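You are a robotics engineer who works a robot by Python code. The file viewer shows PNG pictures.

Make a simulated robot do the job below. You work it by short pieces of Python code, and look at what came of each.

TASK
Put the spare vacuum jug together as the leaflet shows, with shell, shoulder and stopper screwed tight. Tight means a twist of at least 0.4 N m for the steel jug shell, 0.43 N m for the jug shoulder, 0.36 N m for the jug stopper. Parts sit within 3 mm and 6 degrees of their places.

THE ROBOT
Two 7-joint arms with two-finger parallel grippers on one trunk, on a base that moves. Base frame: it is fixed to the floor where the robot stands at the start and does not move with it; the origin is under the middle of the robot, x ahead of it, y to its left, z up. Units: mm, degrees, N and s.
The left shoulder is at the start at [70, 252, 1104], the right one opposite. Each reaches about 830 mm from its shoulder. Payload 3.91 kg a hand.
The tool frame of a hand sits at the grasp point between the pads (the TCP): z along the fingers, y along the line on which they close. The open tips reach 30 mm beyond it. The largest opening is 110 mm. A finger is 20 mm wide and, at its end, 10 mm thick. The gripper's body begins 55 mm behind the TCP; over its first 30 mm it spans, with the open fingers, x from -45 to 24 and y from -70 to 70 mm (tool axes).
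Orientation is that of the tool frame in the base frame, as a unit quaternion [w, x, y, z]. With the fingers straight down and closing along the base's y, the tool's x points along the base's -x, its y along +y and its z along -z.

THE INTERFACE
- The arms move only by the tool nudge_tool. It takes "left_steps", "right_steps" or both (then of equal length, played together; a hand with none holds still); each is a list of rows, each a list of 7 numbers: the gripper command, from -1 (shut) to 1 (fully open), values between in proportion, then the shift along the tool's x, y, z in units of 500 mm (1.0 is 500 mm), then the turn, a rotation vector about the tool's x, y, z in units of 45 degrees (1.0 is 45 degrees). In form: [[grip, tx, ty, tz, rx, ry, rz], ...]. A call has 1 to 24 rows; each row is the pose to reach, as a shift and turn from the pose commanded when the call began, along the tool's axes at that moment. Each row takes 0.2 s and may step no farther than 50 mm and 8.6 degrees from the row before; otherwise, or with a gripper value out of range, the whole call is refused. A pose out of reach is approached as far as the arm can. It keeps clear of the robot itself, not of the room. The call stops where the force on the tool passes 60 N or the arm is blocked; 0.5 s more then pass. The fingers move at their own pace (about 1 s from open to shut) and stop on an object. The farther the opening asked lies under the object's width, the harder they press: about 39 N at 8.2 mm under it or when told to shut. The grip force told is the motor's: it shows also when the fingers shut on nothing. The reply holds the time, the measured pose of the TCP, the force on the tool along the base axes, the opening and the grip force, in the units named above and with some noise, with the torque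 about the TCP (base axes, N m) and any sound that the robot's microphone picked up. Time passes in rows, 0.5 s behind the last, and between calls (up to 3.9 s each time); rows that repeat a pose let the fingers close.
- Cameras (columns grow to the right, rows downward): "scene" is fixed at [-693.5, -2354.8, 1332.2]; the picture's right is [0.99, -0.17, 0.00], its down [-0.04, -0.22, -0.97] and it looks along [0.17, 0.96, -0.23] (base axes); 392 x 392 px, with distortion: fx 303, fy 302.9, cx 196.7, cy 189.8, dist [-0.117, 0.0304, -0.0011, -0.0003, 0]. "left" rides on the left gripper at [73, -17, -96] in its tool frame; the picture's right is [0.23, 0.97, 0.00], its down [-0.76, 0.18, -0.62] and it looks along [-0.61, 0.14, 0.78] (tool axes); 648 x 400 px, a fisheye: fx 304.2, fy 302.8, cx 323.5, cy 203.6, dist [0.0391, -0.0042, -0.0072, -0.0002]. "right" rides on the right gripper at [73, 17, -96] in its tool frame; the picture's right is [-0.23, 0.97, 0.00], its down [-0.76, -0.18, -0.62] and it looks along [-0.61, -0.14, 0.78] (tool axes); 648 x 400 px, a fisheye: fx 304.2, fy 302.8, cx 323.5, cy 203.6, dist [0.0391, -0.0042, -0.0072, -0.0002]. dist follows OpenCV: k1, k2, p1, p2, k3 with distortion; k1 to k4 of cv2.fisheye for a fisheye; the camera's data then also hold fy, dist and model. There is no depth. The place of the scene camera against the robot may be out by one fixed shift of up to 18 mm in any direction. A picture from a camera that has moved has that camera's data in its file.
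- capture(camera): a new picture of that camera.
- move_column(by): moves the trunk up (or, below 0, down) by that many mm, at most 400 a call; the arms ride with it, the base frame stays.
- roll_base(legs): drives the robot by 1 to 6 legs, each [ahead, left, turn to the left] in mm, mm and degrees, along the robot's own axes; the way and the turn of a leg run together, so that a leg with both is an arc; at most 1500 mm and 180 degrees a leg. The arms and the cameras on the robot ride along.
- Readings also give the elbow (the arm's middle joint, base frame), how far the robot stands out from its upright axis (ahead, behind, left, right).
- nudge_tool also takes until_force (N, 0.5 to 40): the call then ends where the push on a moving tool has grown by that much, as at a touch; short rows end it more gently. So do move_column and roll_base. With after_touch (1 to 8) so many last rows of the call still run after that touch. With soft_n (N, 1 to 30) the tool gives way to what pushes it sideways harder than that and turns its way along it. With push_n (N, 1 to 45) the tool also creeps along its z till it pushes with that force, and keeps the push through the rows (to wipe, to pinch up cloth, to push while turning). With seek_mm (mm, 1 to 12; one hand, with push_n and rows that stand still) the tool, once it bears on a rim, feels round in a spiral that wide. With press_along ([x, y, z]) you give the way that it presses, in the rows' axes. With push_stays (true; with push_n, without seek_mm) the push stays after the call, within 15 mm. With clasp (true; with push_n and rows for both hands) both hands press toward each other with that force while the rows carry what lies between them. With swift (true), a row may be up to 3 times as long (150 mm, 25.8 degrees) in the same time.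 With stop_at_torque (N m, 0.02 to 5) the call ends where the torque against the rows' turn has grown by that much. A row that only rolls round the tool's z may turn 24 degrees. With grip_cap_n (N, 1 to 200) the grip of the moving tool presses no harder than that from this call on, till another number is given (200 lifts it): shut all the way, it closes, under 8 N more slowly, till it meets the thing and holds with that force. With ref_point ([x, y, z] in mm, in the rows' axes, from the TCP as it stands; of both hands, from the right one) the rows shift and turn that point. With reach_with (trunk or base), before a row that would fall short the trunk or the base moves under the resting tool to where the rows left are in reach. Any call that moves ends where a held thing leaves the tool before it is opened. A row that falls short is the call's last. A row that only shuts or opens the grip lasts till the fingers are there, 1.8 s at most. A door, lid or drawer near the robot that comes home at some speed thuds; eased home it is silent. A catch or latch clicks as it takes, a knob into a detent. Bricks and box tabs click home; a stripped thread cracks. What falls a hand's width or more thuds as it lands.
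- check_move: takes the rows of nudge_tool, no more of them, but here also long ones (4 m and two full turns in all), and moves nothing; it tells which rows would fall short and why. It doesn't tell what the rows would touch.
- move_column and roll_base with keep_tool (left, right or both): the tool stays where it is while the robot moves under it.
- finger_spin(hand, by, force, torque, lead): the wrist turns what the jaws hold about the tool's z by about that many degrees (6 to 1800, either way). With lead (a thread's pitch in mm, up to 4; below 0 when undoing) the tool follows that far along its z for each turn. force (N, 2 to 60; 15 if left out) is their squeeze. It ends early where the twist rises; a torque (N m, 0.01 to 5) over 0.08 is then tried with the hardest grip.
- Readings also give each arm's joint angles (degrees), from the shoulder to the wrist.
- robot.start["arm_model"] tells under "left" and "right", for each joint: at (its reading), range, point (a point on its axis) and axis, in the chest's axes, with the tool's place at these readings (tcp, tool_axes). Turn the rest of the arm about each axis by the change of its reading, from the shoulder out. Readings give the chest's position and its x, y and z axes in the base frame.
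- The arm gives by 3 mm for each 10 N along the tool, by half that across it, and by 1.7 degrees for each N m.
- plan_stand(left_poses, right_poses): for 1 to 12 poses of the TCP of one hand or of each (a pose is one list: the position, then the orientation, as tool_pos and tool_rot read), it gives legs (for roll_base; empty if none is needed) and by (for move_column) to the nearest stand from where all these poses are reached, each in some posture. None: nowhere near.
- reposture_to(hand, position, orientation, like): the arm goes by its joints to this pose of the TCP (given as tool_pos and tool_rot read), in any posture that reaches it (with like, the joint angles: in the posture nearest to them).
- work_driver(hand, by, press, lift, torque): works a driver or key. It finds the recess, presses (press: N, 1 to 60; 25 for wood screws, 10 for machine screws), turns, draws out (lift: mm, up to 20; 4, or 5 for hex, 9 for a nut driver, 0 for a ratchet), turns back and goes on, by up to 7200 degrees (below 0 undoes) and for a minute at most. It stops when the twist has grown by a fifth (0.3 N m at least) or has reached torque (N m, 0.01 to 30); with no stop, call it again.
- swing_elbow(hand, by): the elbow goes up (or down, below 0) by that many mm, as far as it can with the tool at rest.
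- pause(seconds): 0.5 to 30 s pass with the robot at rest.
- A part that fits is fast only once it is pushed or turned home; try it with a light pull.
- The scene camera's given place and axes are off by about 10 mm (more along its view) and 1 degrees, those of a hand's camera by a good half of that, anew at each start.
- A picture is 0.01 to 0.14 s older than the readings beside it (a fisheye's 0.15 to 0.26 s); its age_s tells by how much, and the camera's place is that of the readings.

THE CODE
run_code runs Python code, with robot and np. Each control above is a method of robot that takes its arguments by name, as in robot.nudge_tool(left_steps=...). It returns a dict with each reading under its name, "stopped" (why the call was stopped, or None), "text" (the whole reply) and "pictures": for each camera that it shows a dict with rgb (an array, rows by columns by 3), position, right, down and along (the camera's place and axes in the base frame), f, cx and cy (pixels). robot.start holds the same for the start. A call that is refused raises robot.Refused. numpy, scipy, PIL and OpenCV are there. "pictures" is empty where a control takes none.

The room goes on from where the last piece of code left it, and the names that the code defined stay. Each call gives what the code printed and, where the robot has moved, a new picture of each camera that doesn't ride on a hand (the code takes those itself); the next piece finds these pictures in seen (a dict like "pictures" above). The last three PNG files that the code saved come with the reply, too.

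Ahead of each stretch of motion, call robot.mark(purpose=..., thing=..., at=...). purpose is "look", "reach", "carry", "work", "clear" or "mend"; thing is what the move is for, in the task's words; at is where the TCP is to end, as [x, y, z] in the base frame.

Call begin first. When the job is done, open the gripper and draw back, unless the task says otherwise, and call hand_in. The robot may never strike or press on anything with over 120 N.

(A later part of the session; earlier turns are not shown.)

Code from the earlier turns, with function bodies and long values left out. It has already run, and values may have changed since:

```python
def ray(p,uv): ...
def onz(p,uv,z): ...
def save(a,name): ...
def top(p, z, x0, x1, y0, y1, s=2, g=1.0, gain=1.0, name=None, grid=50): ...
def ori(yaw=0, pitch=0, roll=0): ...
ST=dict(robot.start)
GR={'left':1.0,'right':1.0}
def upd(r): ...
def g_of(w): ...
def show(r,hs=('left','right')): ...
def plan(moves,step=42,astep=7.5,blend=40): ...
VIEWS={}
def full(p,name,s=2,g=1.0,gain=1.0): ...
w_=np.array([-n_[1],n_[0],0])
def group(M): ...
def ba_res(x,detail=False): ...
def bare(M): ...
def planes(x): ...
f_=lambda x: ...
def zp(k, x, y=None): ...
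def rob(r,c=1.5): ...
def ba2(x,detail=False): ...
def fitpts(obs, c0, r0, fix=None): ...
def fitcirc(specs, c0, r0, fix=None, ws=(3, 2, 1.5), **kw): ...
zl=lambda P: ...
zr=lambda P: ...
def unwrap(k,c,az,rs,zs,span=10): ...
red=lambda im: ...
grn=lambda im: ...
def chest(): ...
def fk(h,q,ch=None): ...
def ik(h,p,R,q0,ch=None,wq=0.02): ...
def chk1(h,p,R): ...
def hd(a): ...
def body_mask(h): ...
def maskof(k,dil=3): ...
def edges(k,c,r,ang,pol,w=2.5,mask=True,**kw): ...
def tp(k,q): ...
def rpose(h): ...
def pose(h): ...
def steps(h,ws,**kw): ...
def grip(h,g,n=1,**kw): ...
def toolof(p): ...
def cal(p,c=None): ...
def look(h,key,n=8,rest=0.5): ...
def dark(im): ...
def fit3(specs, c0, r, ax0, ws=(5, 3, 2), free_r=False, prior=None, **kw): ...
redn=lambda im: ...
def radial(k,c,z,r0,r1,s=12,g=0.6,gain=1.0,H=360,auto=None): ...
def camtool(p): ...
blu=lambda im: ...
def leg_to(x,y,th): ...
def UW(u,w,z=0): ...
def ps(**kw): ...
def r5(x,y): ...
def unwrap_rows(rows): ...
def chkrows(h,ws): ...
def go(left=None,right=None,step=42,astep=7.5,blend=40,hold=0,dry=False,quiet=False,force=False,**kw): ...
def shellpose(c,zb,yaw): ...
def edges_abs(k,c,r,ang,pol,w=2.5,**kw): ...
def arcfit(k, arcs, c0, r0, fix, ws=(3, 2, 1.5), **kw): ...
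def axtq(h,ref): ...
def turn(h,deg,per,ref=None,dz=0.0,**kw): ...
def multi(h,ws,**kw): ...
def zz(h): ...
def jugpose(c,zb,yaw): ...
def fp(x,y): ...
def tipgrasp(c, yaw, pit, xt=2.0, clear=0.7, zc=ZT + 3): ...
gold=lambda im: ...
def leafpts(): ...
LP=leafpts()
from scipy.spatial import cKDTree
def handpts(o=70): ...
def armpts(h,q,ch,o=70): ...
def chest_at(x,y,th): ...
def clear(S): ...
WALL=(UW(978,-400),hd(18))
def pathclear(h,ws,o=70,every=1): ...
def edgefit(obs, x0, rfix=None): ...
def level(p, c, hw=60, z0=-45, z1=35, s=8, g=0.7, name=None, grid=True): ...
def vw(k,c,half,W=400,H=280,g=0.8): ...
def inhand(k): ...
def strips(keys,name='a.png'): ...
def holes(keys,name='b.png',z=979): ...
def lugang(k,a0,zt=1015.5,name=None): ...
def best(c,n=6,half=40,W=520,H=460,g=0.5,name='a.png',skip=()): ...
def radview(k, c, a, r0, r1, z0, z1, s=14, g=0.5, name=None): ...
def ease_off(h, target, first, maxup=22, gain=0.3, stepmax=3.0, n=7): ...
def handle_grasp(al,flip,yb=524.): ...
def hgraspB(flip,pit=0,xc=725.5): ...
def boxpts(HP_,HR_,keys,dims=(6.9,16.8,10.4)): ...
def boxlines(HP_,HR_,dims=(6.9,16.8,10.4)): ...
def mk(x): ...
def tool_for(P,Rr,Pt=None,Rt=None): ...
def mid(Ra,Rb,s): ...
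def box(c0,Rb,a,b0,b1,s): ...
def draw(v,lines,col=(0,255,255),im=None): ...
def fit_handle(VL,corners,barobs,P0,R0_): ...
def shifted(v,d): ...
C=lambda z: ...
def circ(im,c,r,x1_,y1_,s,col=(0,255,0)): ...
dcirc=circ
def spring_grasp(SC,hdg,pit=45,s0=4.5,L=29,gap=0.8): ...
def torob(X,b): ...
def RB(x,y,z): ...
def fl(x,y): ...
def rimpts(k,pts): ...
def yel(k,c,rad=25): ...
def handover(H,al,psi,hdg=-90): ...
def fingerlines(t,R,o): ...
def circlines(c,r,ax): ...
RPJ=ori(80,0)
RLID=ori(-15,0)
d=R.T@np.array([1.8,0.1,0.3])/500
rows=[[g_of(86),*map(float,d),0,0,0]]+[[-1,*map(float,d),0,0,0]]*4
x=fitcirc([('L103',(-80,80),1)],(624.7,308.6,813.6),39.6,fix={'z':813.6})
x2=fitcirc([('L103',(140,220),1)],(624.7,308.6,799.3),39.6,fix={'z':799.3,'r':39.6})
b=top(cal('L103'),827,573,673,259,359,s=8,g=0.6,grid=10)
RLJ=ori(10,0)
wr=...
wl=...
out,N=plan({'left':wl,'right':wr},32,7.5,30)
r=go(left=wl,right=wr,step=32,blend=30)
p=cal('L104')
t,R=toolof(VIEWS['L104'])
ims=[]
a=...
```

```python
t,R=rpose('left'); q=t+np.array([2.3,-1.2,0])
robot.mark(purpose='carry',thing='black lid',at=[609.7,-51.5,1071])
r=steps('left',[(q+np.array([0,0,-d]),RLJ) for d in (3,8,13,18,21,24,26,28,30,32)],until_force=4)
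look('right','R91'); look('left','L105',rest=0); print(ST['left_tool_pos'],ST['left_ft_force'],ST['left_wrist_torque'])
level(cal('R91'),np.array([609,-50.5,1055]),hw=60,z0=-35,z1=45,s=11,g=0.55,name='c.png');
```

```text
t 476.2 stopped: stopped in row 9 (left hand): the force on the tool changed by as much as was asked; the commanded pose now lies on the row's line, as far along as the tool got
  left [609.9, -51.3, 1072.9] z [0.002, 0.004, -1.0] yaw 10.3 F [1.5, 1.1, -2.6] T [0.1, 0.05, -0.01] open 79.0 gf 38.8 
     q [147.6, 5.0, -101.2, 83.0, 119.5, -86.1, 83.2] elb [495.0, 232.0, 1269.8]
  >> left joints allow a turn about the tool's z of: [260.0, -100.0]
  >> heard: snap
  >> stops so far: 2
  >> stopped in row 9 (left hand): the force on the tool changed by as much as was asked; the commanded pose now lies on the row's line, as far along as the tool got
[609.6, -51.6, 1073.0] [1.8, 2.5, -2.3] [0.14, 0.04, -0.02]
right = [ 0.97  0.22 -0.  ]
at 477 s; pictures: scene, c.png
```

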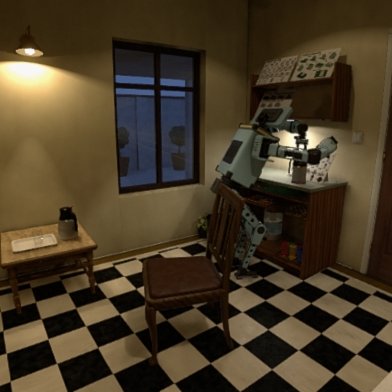

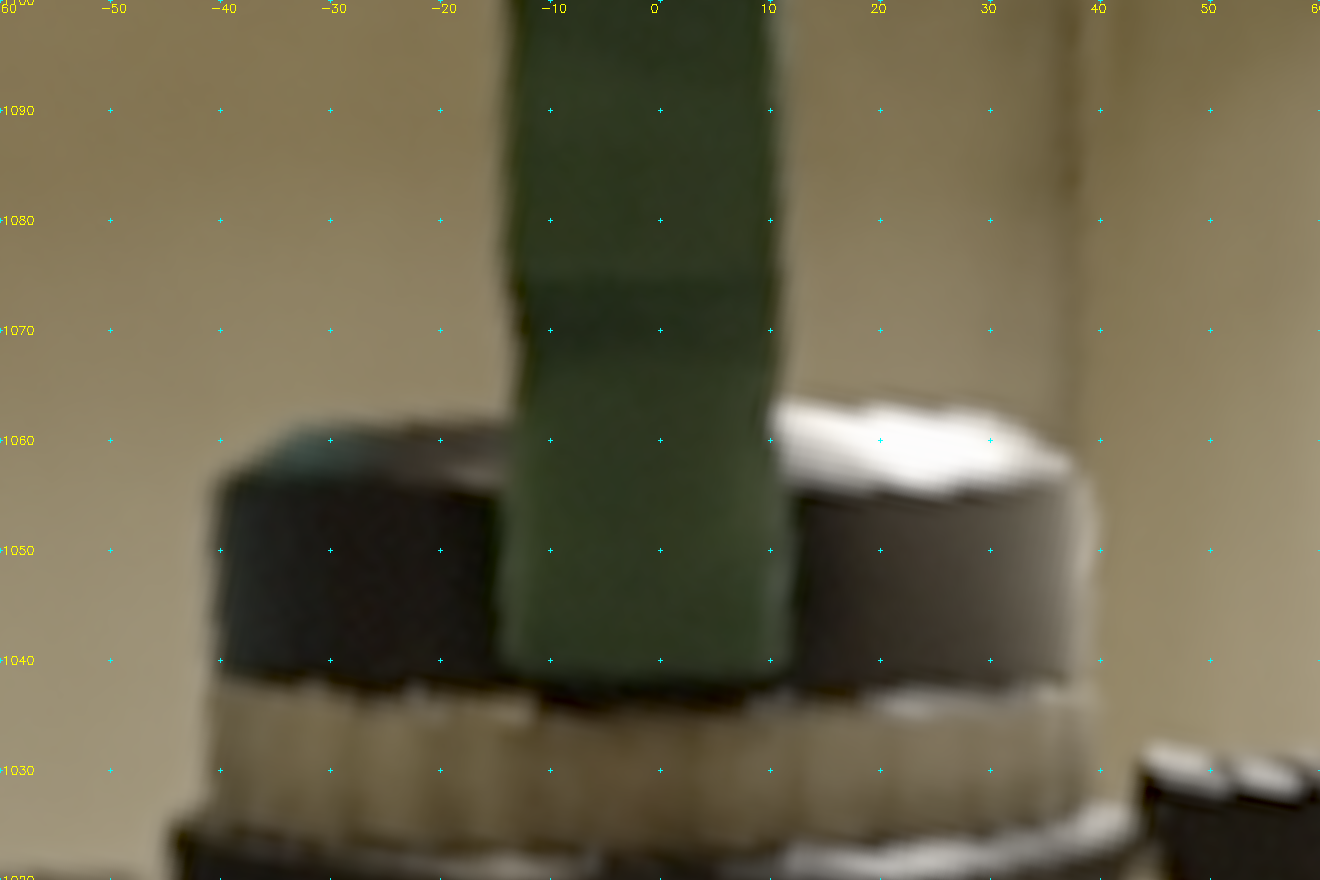

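```python
robot.mark(purpose='work',thing='black lid',at=[609.8,-51.3,1072])
R=rpose('left')[1]
rows=[[-1,*map(float,R.T@np.array([0.3,0.4,-d])/500),0,0,0] for d in (3,6,9.5,9.5,9.5)]
r=upd(robot.nudge_tool(left_steps=rows)); show(r,('left',)); print(r.get('left_mean force'))
r=ease_off('left',-2.5,7.5,maxup=12)
look('right','R92',rest=0); level(cal('R92'),np.array([609,-50.5,1055]),hw=60,z0=-35,z1=45,s=11,g=0.55,name='c.png');
```

```text
t 477.7 stopped: None
  left [609.8, -51.7, 1072.8] z [0.002, 0.004, -1.0] yaw 10.3 F [0.9, 2.3, 16.8] T [0.29, 0.21, 0.0] open 79.0 gf 38.6 
     q [147.4, 4.9, -101.0, 82.8, 119.3, -86.3, 83.1] elb [496.4, 233.7, 1269.3]
  >> left joints allow a turn about the tool's z of: [260.0, -100.0]
  >> stops so far: 2
[2.02, 3.11, 16.49]
7.5 [609.9, -51.5, 1072.9] [1.0, 1.1, 2.0] [0.14, 0.06, -0.02] []
8.8 [609.9, -51.4, 1072.9] [-0.3, -0.1, 0.1] [0.1, 0.05, 0.03] []
9.7 [610.0, -51.4, 1072.9] [0.2, 0.1, -2.4] [0.08, 0.06, 0.02] []
right = [ 0.97  0.22 -0.  ]
at 480 s; pictures: scene, c.png
```

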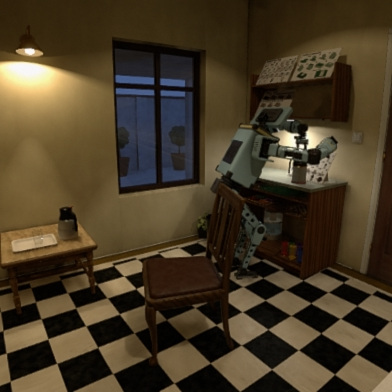

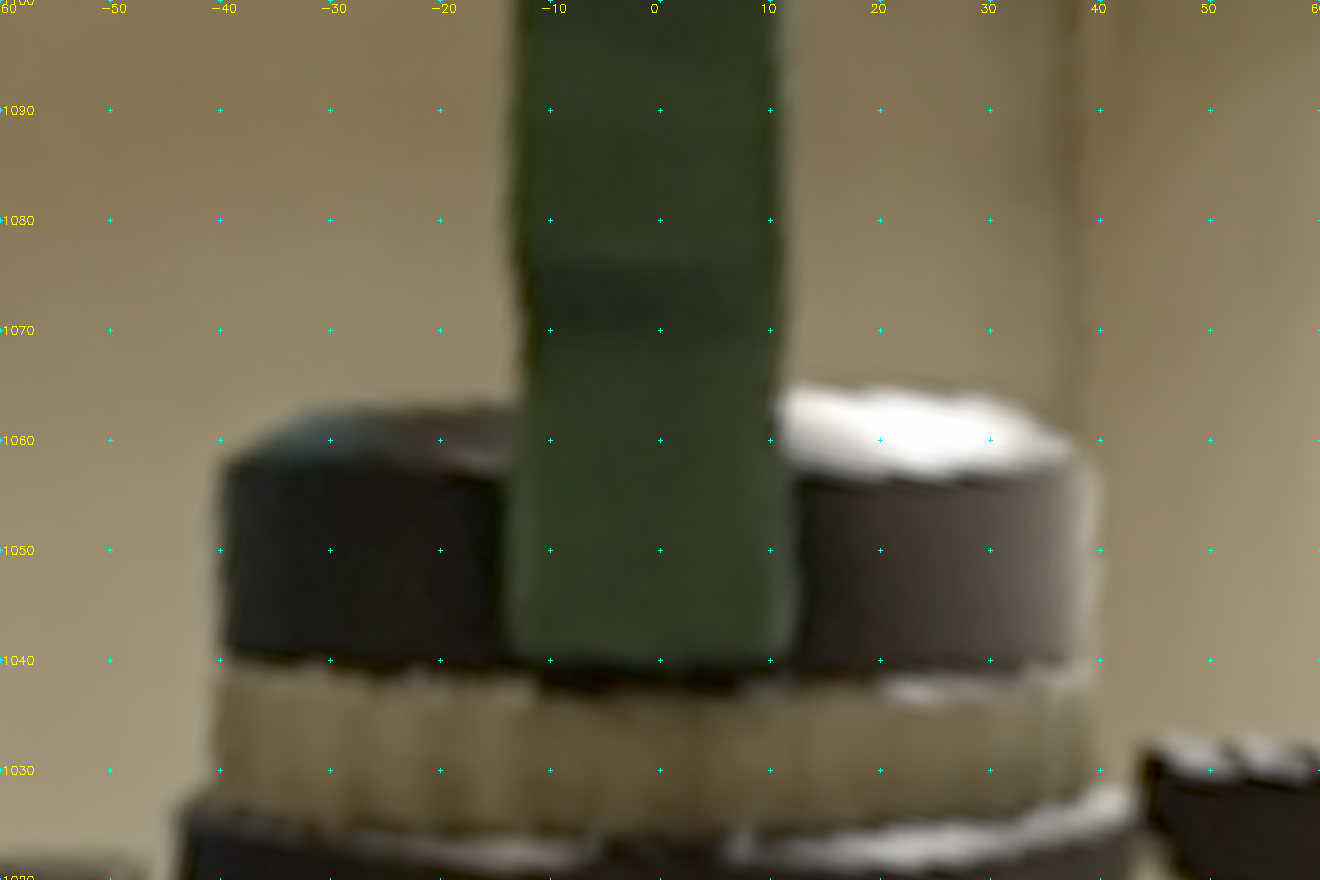

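```python
LC=np.array([906,245,805.])
V=best(LC,n=9,half=40,W=520,H=400,g=0.8,skip=[k for k in VIEWS if k[0]=='R'])
ims=[top(cal(k),807,865,945,205,285,s=6.5,g=0.8,grid=10) for k in ('L72','L73','L74')]
save(np.hstack(ims),'b.png'); print(WALL)
```

```text
[(254, 'L73', [727.0, 357.0, 946.0]), (274, 'L72', [729.0, 358.0, 981.0]), (478, 'L7', [505.0, 446.0, 970.0]), (501, 'L75', [596.0, 145.0, 1186.0]), (505, 'L38', [522.0, 104.0, 1101.0]), (523, 'L48', [502.0, 202.0, 1134.0]), (551, 'L53', [660.0, -106.0, 1151.0]), (563, 'L19', [485.0, 507.0, 1071.0]), (566, 'L12', [438.0, 317.0, 1115.0])]
(array([1056.59,  -10.13,    0.  ]), array([0.95, 0.31, 0.  ]))
at 480 s; pictures: a.png, b.png
```

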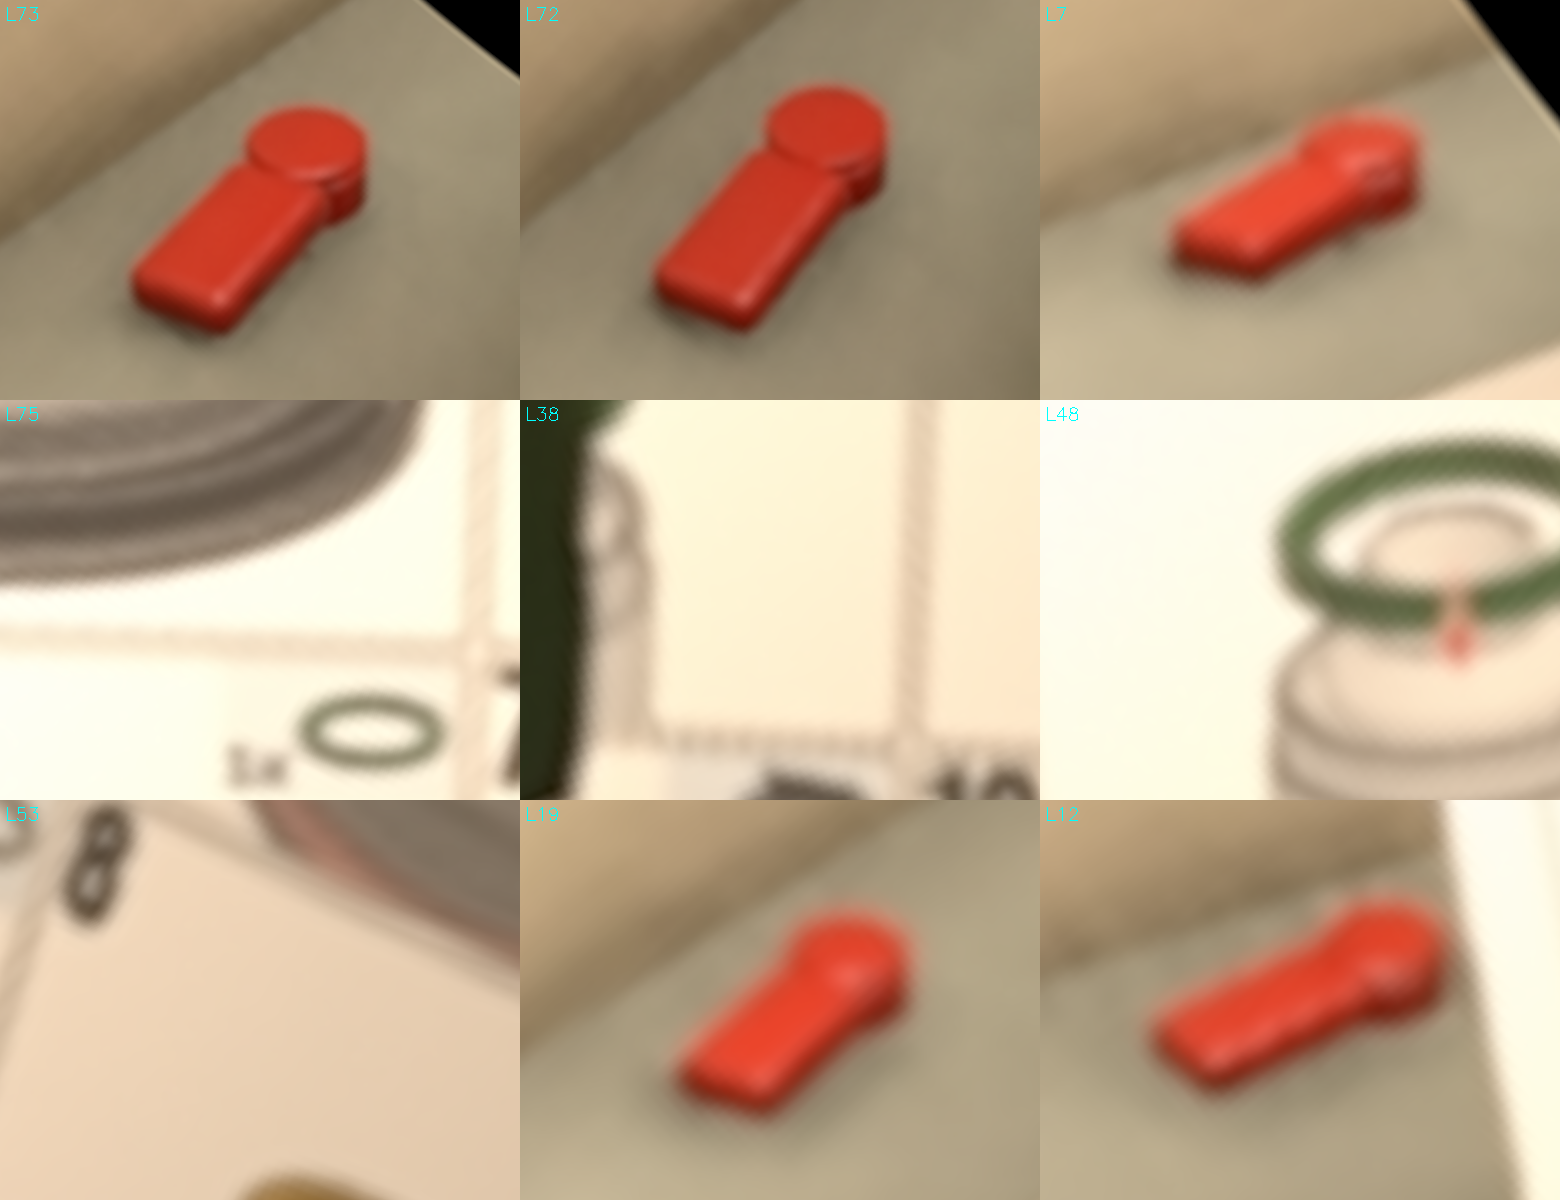

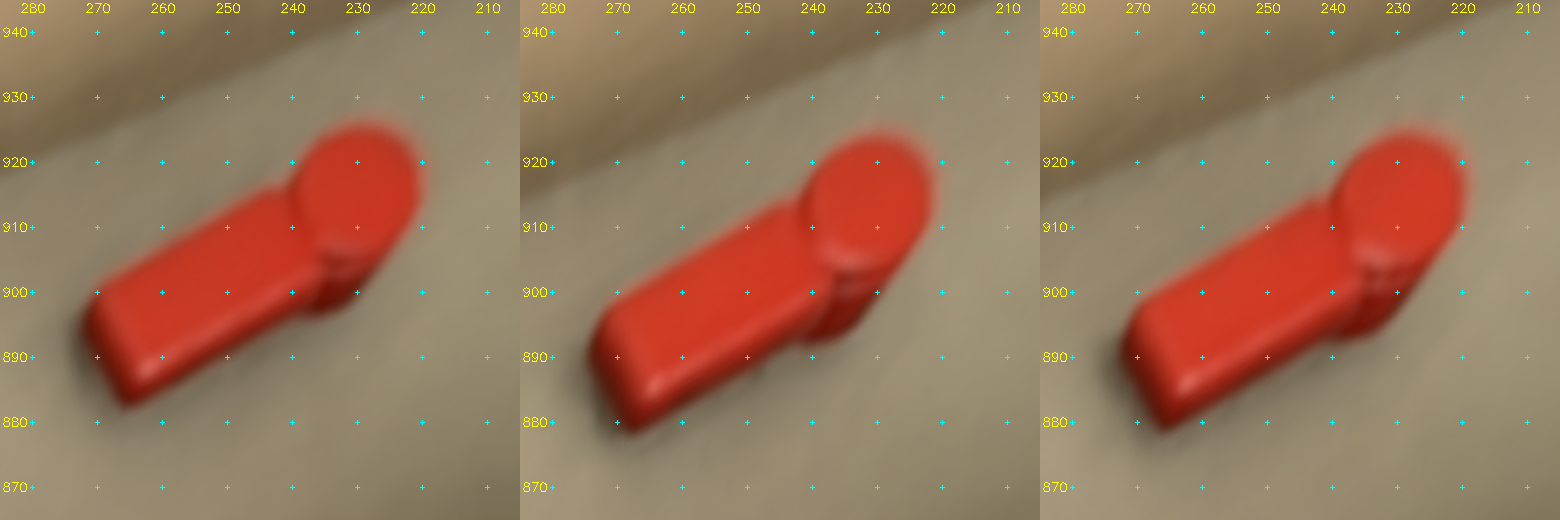

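```python
p=cal('L72'); t,R=toolof(VIEWS['L72'])
for q in ((222,103),(270,215),(1088,342),(1162,208)):
    o=R.T@(p['position']-t); d=R.T@ray(p,fl(*q)); print(q,(o+d*(24-o[0])/d[0]).round(1))
# wall foot from L72/L73
Wp=np.array([onz(cal('L72'),fl(*q),799) for q in ((500,348),(680,378),(880,410),(1100,438),(1280,478))]); print(Wp.round(1),((Wp-WALL[0])@WALL[1]).round(1))
Wp=np.array([onz(cal('L73'),fl(*q),799) for q in ((500,287),(680,310),(880,343),(1100,388),(1280,432))]); print(Wp.round(1),((Wp-WALL[0])@WALL[1]).round(1))
a=top(cal('L73'),799,660,980,130,400,s=2.6,g=0.9,grid=20); b=top(cal('L7'),799,660,980,130,400,s=2.6,g=0.9,grid=20); save(np.hstack([a,b]),'a.png')
V=best(np.array([800,210,850.]),n=6,half=130,W=520,H=460,g=0.9,name='b.png',skip=[k for k in VIEWS if k[0]=='R' or cal(k)['position']@w_<60] if False else [k for k in VIEWS if k[0]!='L' or cal(k)['position']@w_<40])
```

```text
(222, 103) [ 24.   51.5 -73.2]
(270, 215) [ 24.   51.2 -55.5]
(1088, 342) [ 24.  -52.3 -55.6]
(1162, 208) [ 24.  -51.4 -73.9]
[[832.1 506.8 799. ]
 [861.2 436.5 799. ]
 [893.  363.2 799. ]
 [939.2 268.8 799. ]
 [985.9 149.3 799. ]] [-53.8 -47.8 -40.2 -25.4 -17.9]
[[831.4 499.8 799. ]
 [859.1 438.3 799. ]
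 [887.4 373.  799. ]
 [922.8 289.3 799. ]
 [966.1 186.6 799. ]] [-56.6 -49.2 -42.5 -34.8 -25.3]
[(379, 'L20', [652.0, 481.0, 1070.0]), (461, 'L12', [438.0, 317.0, 1115.0]), (493, 'L59', [690.0, 676.0, 971.0]), (526, 'L46', [316.0, 368.0, 980.0]), (531, 'L44', [321.0, 367.0, 1017.0])]
at 480 s; pictures: a.png, b.png
```

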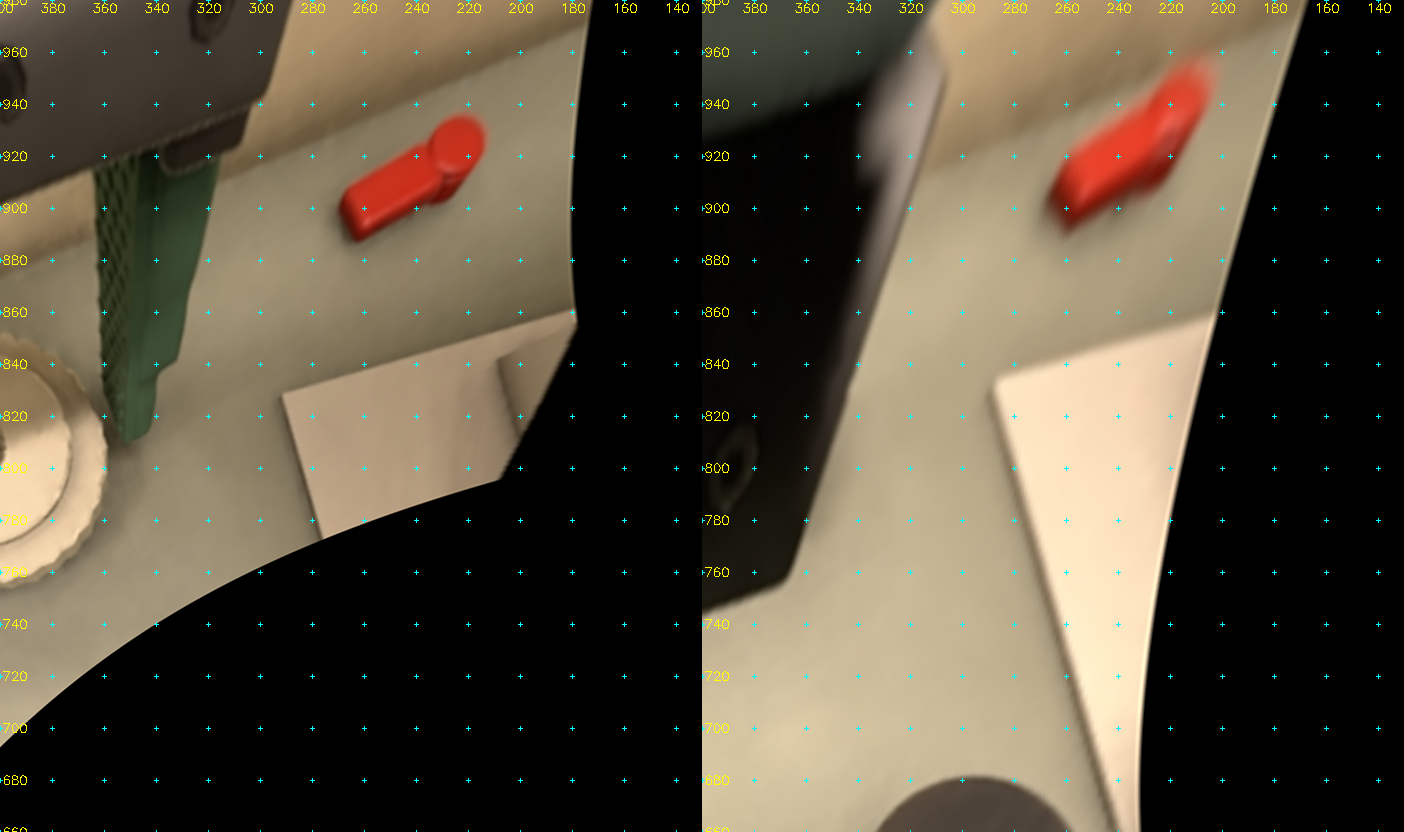

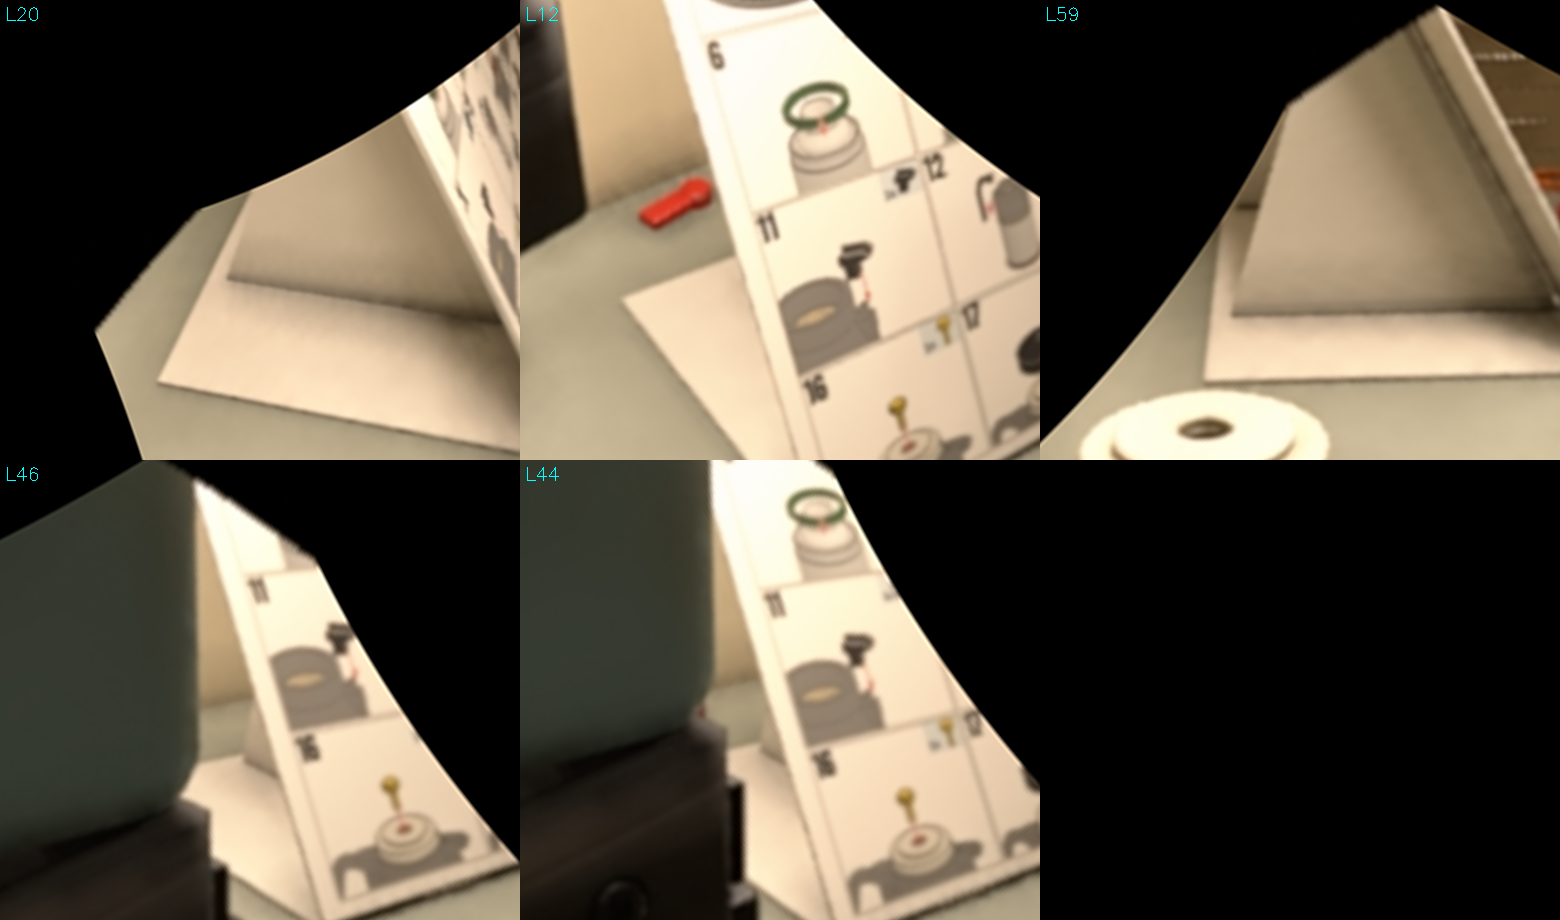

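```python
WALL=(np.array([930.,270,0]),np.array([0.922,0.387,0]))
tri_=[np.array([840,208,799.]),np.array([700,160,799.]),np.array([800,195,985.])]
SPTS=np.array([tri_[0]*a+tri_[1]*b+tri_[2]*(1-a-b) for a in np.linspace(0,1,20) for b in np.linspace(0,1,20) if a+b<=1.001])
LT=cKDTree(np.vstack([LP,SPTS]))
def handpts(o=70):
    S=[]; W=max(55,o/2+16)
    for s_ in(-1,1):
        for z in np.arange(30,-56,-5.):
            th=10 if z>3 else 15+ (3-z)*0.08
            for x in(-10,0,10):
                for y in (0,th): S.append([x,s_*(o/2+y),z,0])
    for x in np.linspace(-45,24,6):
        for y in np.linspace(-W,W,9):
            for z in(-55,-70,-85,-100): S.append([x,y,z,0])
    for z in np.arange(-110,-215,-15.): S.append([0,0,z,52])
    for x in (50,75,95):
        for y in(-40,-17,6):
            for z in (-80,-105,-128): S.append([x,y,z,0])
    return np.array(S,float)
HUB=np.array([913,231,809.]); LH=120.
def lever_grasp(yw,pit,flip,back=11,side=0,gap=1.2):
    R=ori(yw,pit) if not flip else ori(yw+180,-pit)
    cs=[np.array([x,0,30.]) for x in (-10.5,10.5)]; c=min(cs,key=lambda c:(R@c)[2])
    C1=HUB+hd(LH)*back+hd(yw-90)*side; C1[2]=799.5+gap
    return C1-R@c,R
ch=chest()
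for flip,seed in ((0,[140,20,-110,50,110,-50,-20.]),(1,[130,30,-110,60,60,-60,-120.]),(1,[130,30,-110,60,110,-60,150.])):
  for pit in ((42,48) if flip==0 else (45,52,58)):
    for yw in (-30,-38,-46,-54):
        p_,R_=lever_grasp(yw,pit,flip,side=3); q,e=ik('left',p_,R_,np.array(seed),ch)
        print(flip,pit,yw,clear(armpts('left',q,ch,32))[:3],'cam/body z',round((p_+handpts(32)[108:,:3]@R_.T)[:,2].min()-799),q.round(),round(e,1))
```

```text
0 42 -30 [-1.  0.  2.] cam/body z 2 [ 112.   29. -108.   49.  116.  -30.  -23.] 0.0
0 42 -38 [16. -6.  2.] cam/body z 2 [109.  27. -99.  41. 122. -38. -41.] 0.0
0 42 -46 [ 28. -11.   2.] cam/body z 2 [106.  23. -93.  29. 127. -48. -59.] 0.0
0 42 -54 [28. -9.  3.] cam/body z 2 [106.  15. -90.  11. 133. -59. -75.] 6.0
0 48 -30 [9. 6. 2.] cam/body z 2 [ 110.   32. -106.   54.  116.  -23.  -25.] 0.0
0 48 -38 [24. -1.  2.] cam/body z 2 [106.  31. -95.  46. 123. -33. -45.] 0.0
0 48 -46 [31. -7.  2.] cam/body z 2 [104.  27. -88.  34. 129. -44. -62.] 0.0
0 48 -54 [34. -9.  2.] cam/body z 2 [104.  16. -88.  11. 138. -58. -81.] 3.7
1 45 -30 [-18.  12.   2.] cam/body z 2 [ 115.   32. -115.   61.   90.  -19. -171.] 22.0
1 45 -38 [-16.  17.   1.] cam/body z 2 [ 119.   32. -122.   64.   90.  -13. -171.] 40.2
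1 45 -46 [29. -3.  2.] cam/body z 2 [ 118.   19. -146.   32.   13.   41.  -80.] 0.1
1 45 -54 [33. -6.  3.] cam/body z 2 [ 109.   14. -140.   11.    8.   57.  -83.] 4.6
1 52 -30 [-2. 12.  2.] cam/body z 2 [ 115.   34. -117.   63.   90.   -9. -171.] 17.2
1 52 -38 [24.  6.  2.] cam/body z 2 [ 122.   23. -146.   48.   30.   25.  -93.] 0.0
1 52 -46 [33.  0.  2.] cam/body z 2 [ 117.   21. -146.   36.   26.   38.  -93.] 0.1
1 52 -54 [41. -5.  2.] cam/body z 2 [ 108.   15. -145.   11.   24.   57.  -91.] 2.9
1 58 -30 [17.  7.  2.] cam/body z 2 [ 119.   30. -135.   58.   46.   11. -115.] 0.0
1 58 -38 [26.  7.  2.] cam/body z 2 [ 119.   27. -139.   50.   37.   24. -106.] 0.0
1 58 -46 [37.  3.  2.] cam/body z 2 [ 115.   24. -140.   38.   31.   38. -102.] 0.1
1 58 -54 [42. -3.  3.] cam/body z 2 [ 106.   16. -140.   11.   26.   57.  -97.] 2.9
1 45 -30 [4. 5. 2.] cam/body z 2 [ 111.   31. -105.   51.  113.  -27.  157.] 0.0
1 45 -38 [23.  1.  2.] cam/body z 2 [107.  29. -96.  44. 121. -36. 137.] 0.0
1 45 -46 [30. -3.  2.] cam/body z 2 [105.  25. -90.  32. 127. -46. 120.] 0.0
1 45 -54 [34. -6.  3.] cam/body z 2 [105.  16. -86.  11. 132. -59. 102.] 4.7
1 52 -30 [16.  6.  2.] cam/body z 2 [ 107.   34. -102.   56.  114.  -19.  153.] 0.0
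1 52 -38 [24.  6.  2.] cam/body z 2 [102.  33. -90.  48. 123. -30. 131.] 0.0
1 52 -46 [33.  0.  2.] cam/body z 2 [101.  28. -84.  36. 130. -42. 114.] 0.0
1 52 -54 [41. -5.  2.] cam/body z 2 [102.  17. -80.  11. 136. -58.  96.] 2.9
1 58 -30 [17.  7.  2.] cam/body z 2 [103.  36. -95.  58. 116. -15. 147.] 0.0
1 58 -38 [26.  7.  2.] cam/body z 2 [ 97.  34. -82.  50. 126. -27. 124.] 0.0
1 58 -46 [37.  3.  2.] cam/body z 2 [ 97.  30. -77.  38. 133. -41. 107.] 0.0
1 58 -54 [42. -3.  3.] cam/body z 2 [100.  18. -76.  11. 140. -58.  90.] 2.9
at 480 s; pictures: none, as the robot has not moved
```

```python
def boxl(t,R,x0,x1,y0,y1,z0,z1):
    c=lambda x,y,z:t+R@np.array([x,y,z],float); L=[]
    for z in(z0,z1): L.append([c(x0,y0,z),c(x1,y0,z),c(x1,y1,z),c(x0,y1,z),c(x0,y0,z)])
    for x in(x0,x1):
        for y in(y0,y1): L.append([c(x,y,z0),c(x,y,z1)])
    return L
ims=[]
for kv,kh in (('R81','L97'),('R84','L100'),('L85','R77'),('L80','R75'),('L104','R90'),('L88','R76')):
    t,R=toolof(VIEWS[kh]); v=vw(kv,t-R[:,2]*75,100,W=520,H=520,g=0.55)
    ims.append(draw(v,boxl(t,R,-45,24,-52,52,-85,-55)))
save(np.vstack([np.hstack(ims[:3]),np.hstack(ims[3:])]),'a.png')
```

```text
at 480 s; pictures: a.png
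```

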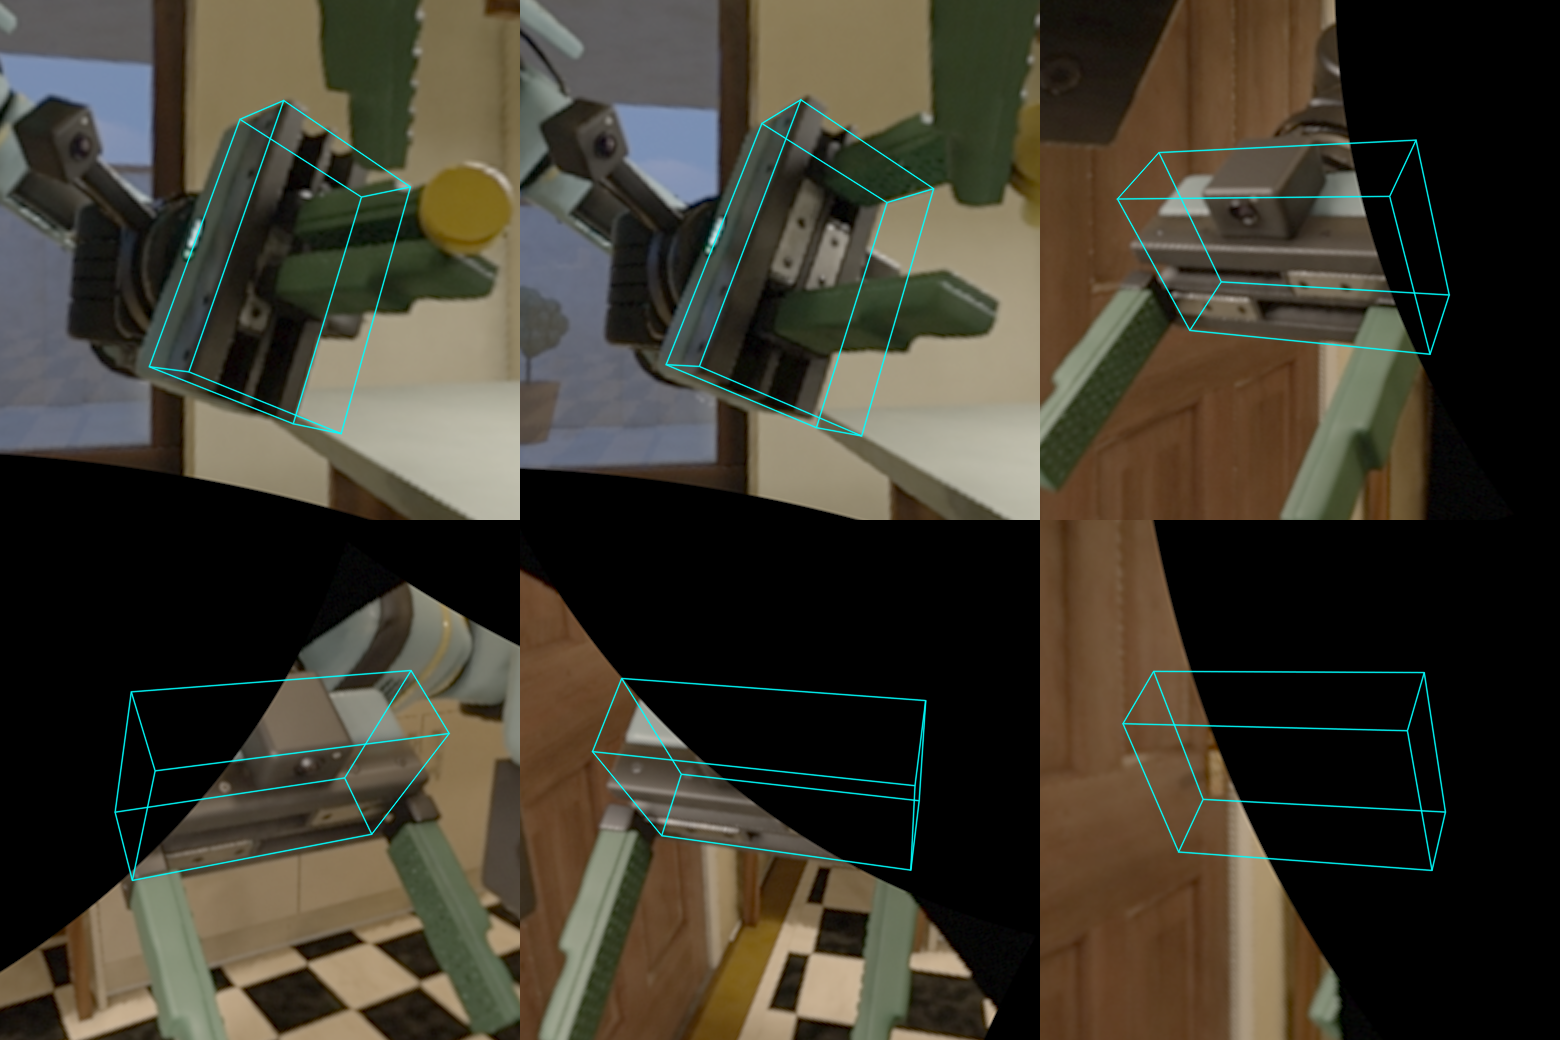

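```python
def handpts(o=70):
    S=[]; W=max(54,o/2+16)
    for s_ in(-1,1):
        for z in np.arange(30,-56,-5.):
            th=10 if z>3 else 15+ (3-z)*0.05
            for x in(-10,0,10):
                for y in (0,th): S.append([x,s_*(o/2+y),z,0])
    for x in np.linspace(-25,25,5):
        for y in np.linspace(-W,W,9):
            for z in(-55,-70,-85,-100,-115): S.append([x,y,z,0])
    for y in(-20,0,20):
        for z in(-55,-70,-85,-100): S.append([-45,y,z,0])
    for z in np.arange(-125,-215,-15.): S.append([0,0,z,50])
    for x in (58,73,89):
        for y in(-34,-17,0):
            for z in (-86,-105,-122): S.append([x,y,z,0])
    return np.array(S,float)
for yw,side in ((-42,7),(-46,9),(-50,11)):
    mis=abs(LH-180-yw); o=2*(7.75/np.cos(np.radians(mis))+10*np.tan(np.radians(mis))+1.8+side)
    p_,R_=lever_grasp(yw,50,0,side=side); q,e=ik('left',p_,R_,np.array([140,20,-110,50,110,-50,-20.]),ch); S_=handpts(o); X=p_+S_[:,:3]@R_.T; dw=-(X-WALL[0])@WALL[1]-S_[:,3]
    print(yw,side,round(o),p_.round(1),clear(armpts('left',q,ch,o))[:3],'finger',dw[:216].min().round(1),'body',dw[216:].min().round(1),'cam z',(X[216:,2]-S_[216:,3]).min().round()-799,q.round(),round(e,1))
PLV,RLV=lever_grasp(-46,50,0,side=9)
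preL=PLV+np.array([0,0,32.])+hd(134)*22+hd(203)*8
t,R=rpose('left')
wl=[(t+np.array([0,0,40.]),R,g_of(90)),(np.array([600,150,1090.]),ori(0,8),g_of(70)),(np.array([670,400,980.]),ori(-25,32),g_of(50)),(np.array([800,375,895.]),ori(-42,46),g_of(42)),(preL,RLV,g_of(42))]
pathclear('left',wl+[(PLV,RLV,g_of(42))]); go(left=wl+[(PLV,RLV,g_of(42))],dry=True);
```

```text
-42 7 40 [890.8 246.2 828. ] [25.  6.  2.] finger 5.6 body 7.7 cam z 16.0 [103.  31. -90.  44. 126. -36. -54.] 0.0
-46 9 43 [889.8 246.  828. ] [27.  6.  2.] finger 6.6 body 5.5 cam z 16.0 [103.  29. -87.  39. 129. -41. -62.] 0.0
-50 11 45 [888.6 245.9 828. ] [28.  4.  2.] finger 7.8 body 3.6 cam z 16.0 [102.  27. -85.  33. 132. -47. -69.] 0.0
[ 610.  -51. 1078.] [215. 344. 249.  48.] [ 148.    5. -101.   83.  120.  -87.   83.] 0.0
[ 610.  -51. 1090.] [219. 346. 260.  59.] [ 149.    5. -100.   82.  120.  -88.   83.] 0.0
[ 610.  -50. 1100.] [223. 347. 271.  70.] [149.   5. -99.  81. 121. -89.  82.] 0.0
[ 610.  -43. 1106.] [224. 346. 277.  76.] [150.   6. -99.  82. 121. -90.  82.] 0.0
[ 608.   -5. 1108.] [215. 338. 278.  77.] [151.  13. -99.  89. 119. -89.  80.] 0.0
[ 606.   36. 1103.] [204. 329. 273.  72.] [ 151.   20. -100.   96.  117.  -88.   78.] 0.0
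[ 604.   77. 1098.] [193. 324. 268.  71.] [ 152.   27. -101.  102.  115.  -88.   74.] 0.0
[ 602.  120. 1093.] [181. 318. 263.  91.] [ 152.   34. -102.  107.  112.  -88.   70.] 0.0
[ 605.  161. 1084.] [163. 301. 253. 121.] [ 152.   42. -103.  111.  108.  -87.   65.] 0.0
[ 614.  199. 1069.] [137. 281. 237. 153.] [ 151.   49. -104.  114.  103.  -84.   58.] 0.0
[ 624.  236. 1052.] [116. 258. 221. 188.] [ 149.   56. -105.  116.   98.  -80.   49.] 0.0
[ 634.  273. 1036.] [106. 233. 205. 224.] [ 147.   62. -106.  116.   94.  -77.   40.] 0.0
[ 645.  310. 1020.] [ 97. 207. 188. 261.] [ 145.   68. -107.  115.   92.  -72.   30.] 0.0
[ 655.  348. 1003.] [ 96. 182. 172. 299.] [ 143.   73. -108.  112.   91.  -66.   19.] 0.0
[668. 382. 985.] [108. 156. 155. 333.] [ 140.   76. -109.  107.   92.  -60.    6.] 0.0
[699. 394. 961.] [104. 123. 132. 350.] [ 135.   74. -109.   99.   98.  -51.   -7.] 0.0
[733. 388. 939.] [ 95.  94. 110. 353.] [ 129.   69. -107.   91.  106.  -44.  -19.] 0.0
[768. 381. 916.] [ 95.  65.  88. 359.] [ 121.   63. -103.   81.  115.  -41.  -34.] 0.0
[801. 365. 895.] [ 82.  42.  68. 357.] [113.  57. -97.  71. 124. -41. -47.] 0.0
[824. 333. 882.] [ 63.  33.  56. 338.] [111.  51. -96.  66. 125. -39. -49.] 0.0
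[844. 298. 872.] [ 46.  28.  46. 317.] [109.  45. -94.  61. 126. -38. -51.] 0.0
[865. 265. 858.] [ 33.  21.  32. 301.] [107.  39. -92.  54. 128. -38. -55.] 0.0
[882. 250. 839.] [ 30.  11.  13. 298.] [104.  33. -90.  45. 129. -39. -59.] 0.0
[890. 246. 828.] [ 27.   6.   2. 300.] [103.  29. -89.  39. 131. -41. -62.] 0.0
24 rows: every row is in reach
at 480 s; pictures: scene
```

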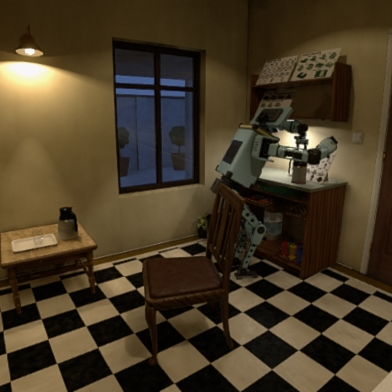

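```python
robot.mark(purpose='clear',thing='black lid',at=[610,-51,1113])
rows=[[g_of(86),0,0,0.8/500,0,0,0],[g_of(92),0,0,0,0,0,0],[g_of(92),0,0,-15/500,0,0,0]]
r=upd(robot.nudge_tool(left_steps=rows)); GR['left']=g_of(92); show(r,('left',))
look('left','L106',rest=0); look('right','R93',rest=0)
PLV,RLV=lever_grasp(-44,50,0,side=8); preL=PLV+np.array([0,0,30.])+hd(136)*20+hd(203)*8
robot.mark(purpose='reach',thing='red lever',at=[float(v) for v in PLV])
t,R=rpose('left')
wl=[(np.array([t[0],t[1],1116.]),R,g_of(90)),(np.array([600,150,1092.]),ori(0,8),g_of(70)),(np.array([670,400,980.]),ori(-25,32),g_of(50)),(np.array([800,375,895.]),ori(-42,46),g_of(42)),(preL,RLV,g_of(42))]
r=go(left=wl,step=38)
look('left','L107'); full(cal('L107'),'a.png',g=0.8)
level(cal('R93'),np.array([609,-50.5,1055]),hw=60,z0=-35,z1=45,s=11,g=0.55,name='c.png');
```

```text
t 481.3 stopped: None
  left [610.7, -50.8, 1088.8] z [0.002, 0.002, -1.0] yaw 10.2 F [-0.6, 0.5, 0.1] T [0.0, 0.01, -0.02] open 92.0 gf 0.2 
     q [148.3, 4.9, -99.8, 81.6, 120.0, -88.2, 82.6] elb [489.8, 233.7, 1274.0]
  >> left joints allow a turn about the tool's z of: [260.0, -100.0]
  >> stops so far: 2
t 486.3 stopped: None
  left [868.8, 254.0, 856.3] z [0.546, -0.536, -0.644] yaw -44.2 F [0.8, 0.6, 0.0] T [-0.01, 0.01, 0.01] open 43.1 gf 0.0 
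     q [108.4, 37.8, -95.8, 55.7, 128.0, -34.6, -50.7] elb [470.4, 415.3, 1060.9]
  >> left joints allow a turn about the tool's z of: [120.0, -240.0]
  >> stops so far: 2
right = [ 0.98  0.22 -0.  ]
at 487 s; pictures: scene, a.png, c.png
```

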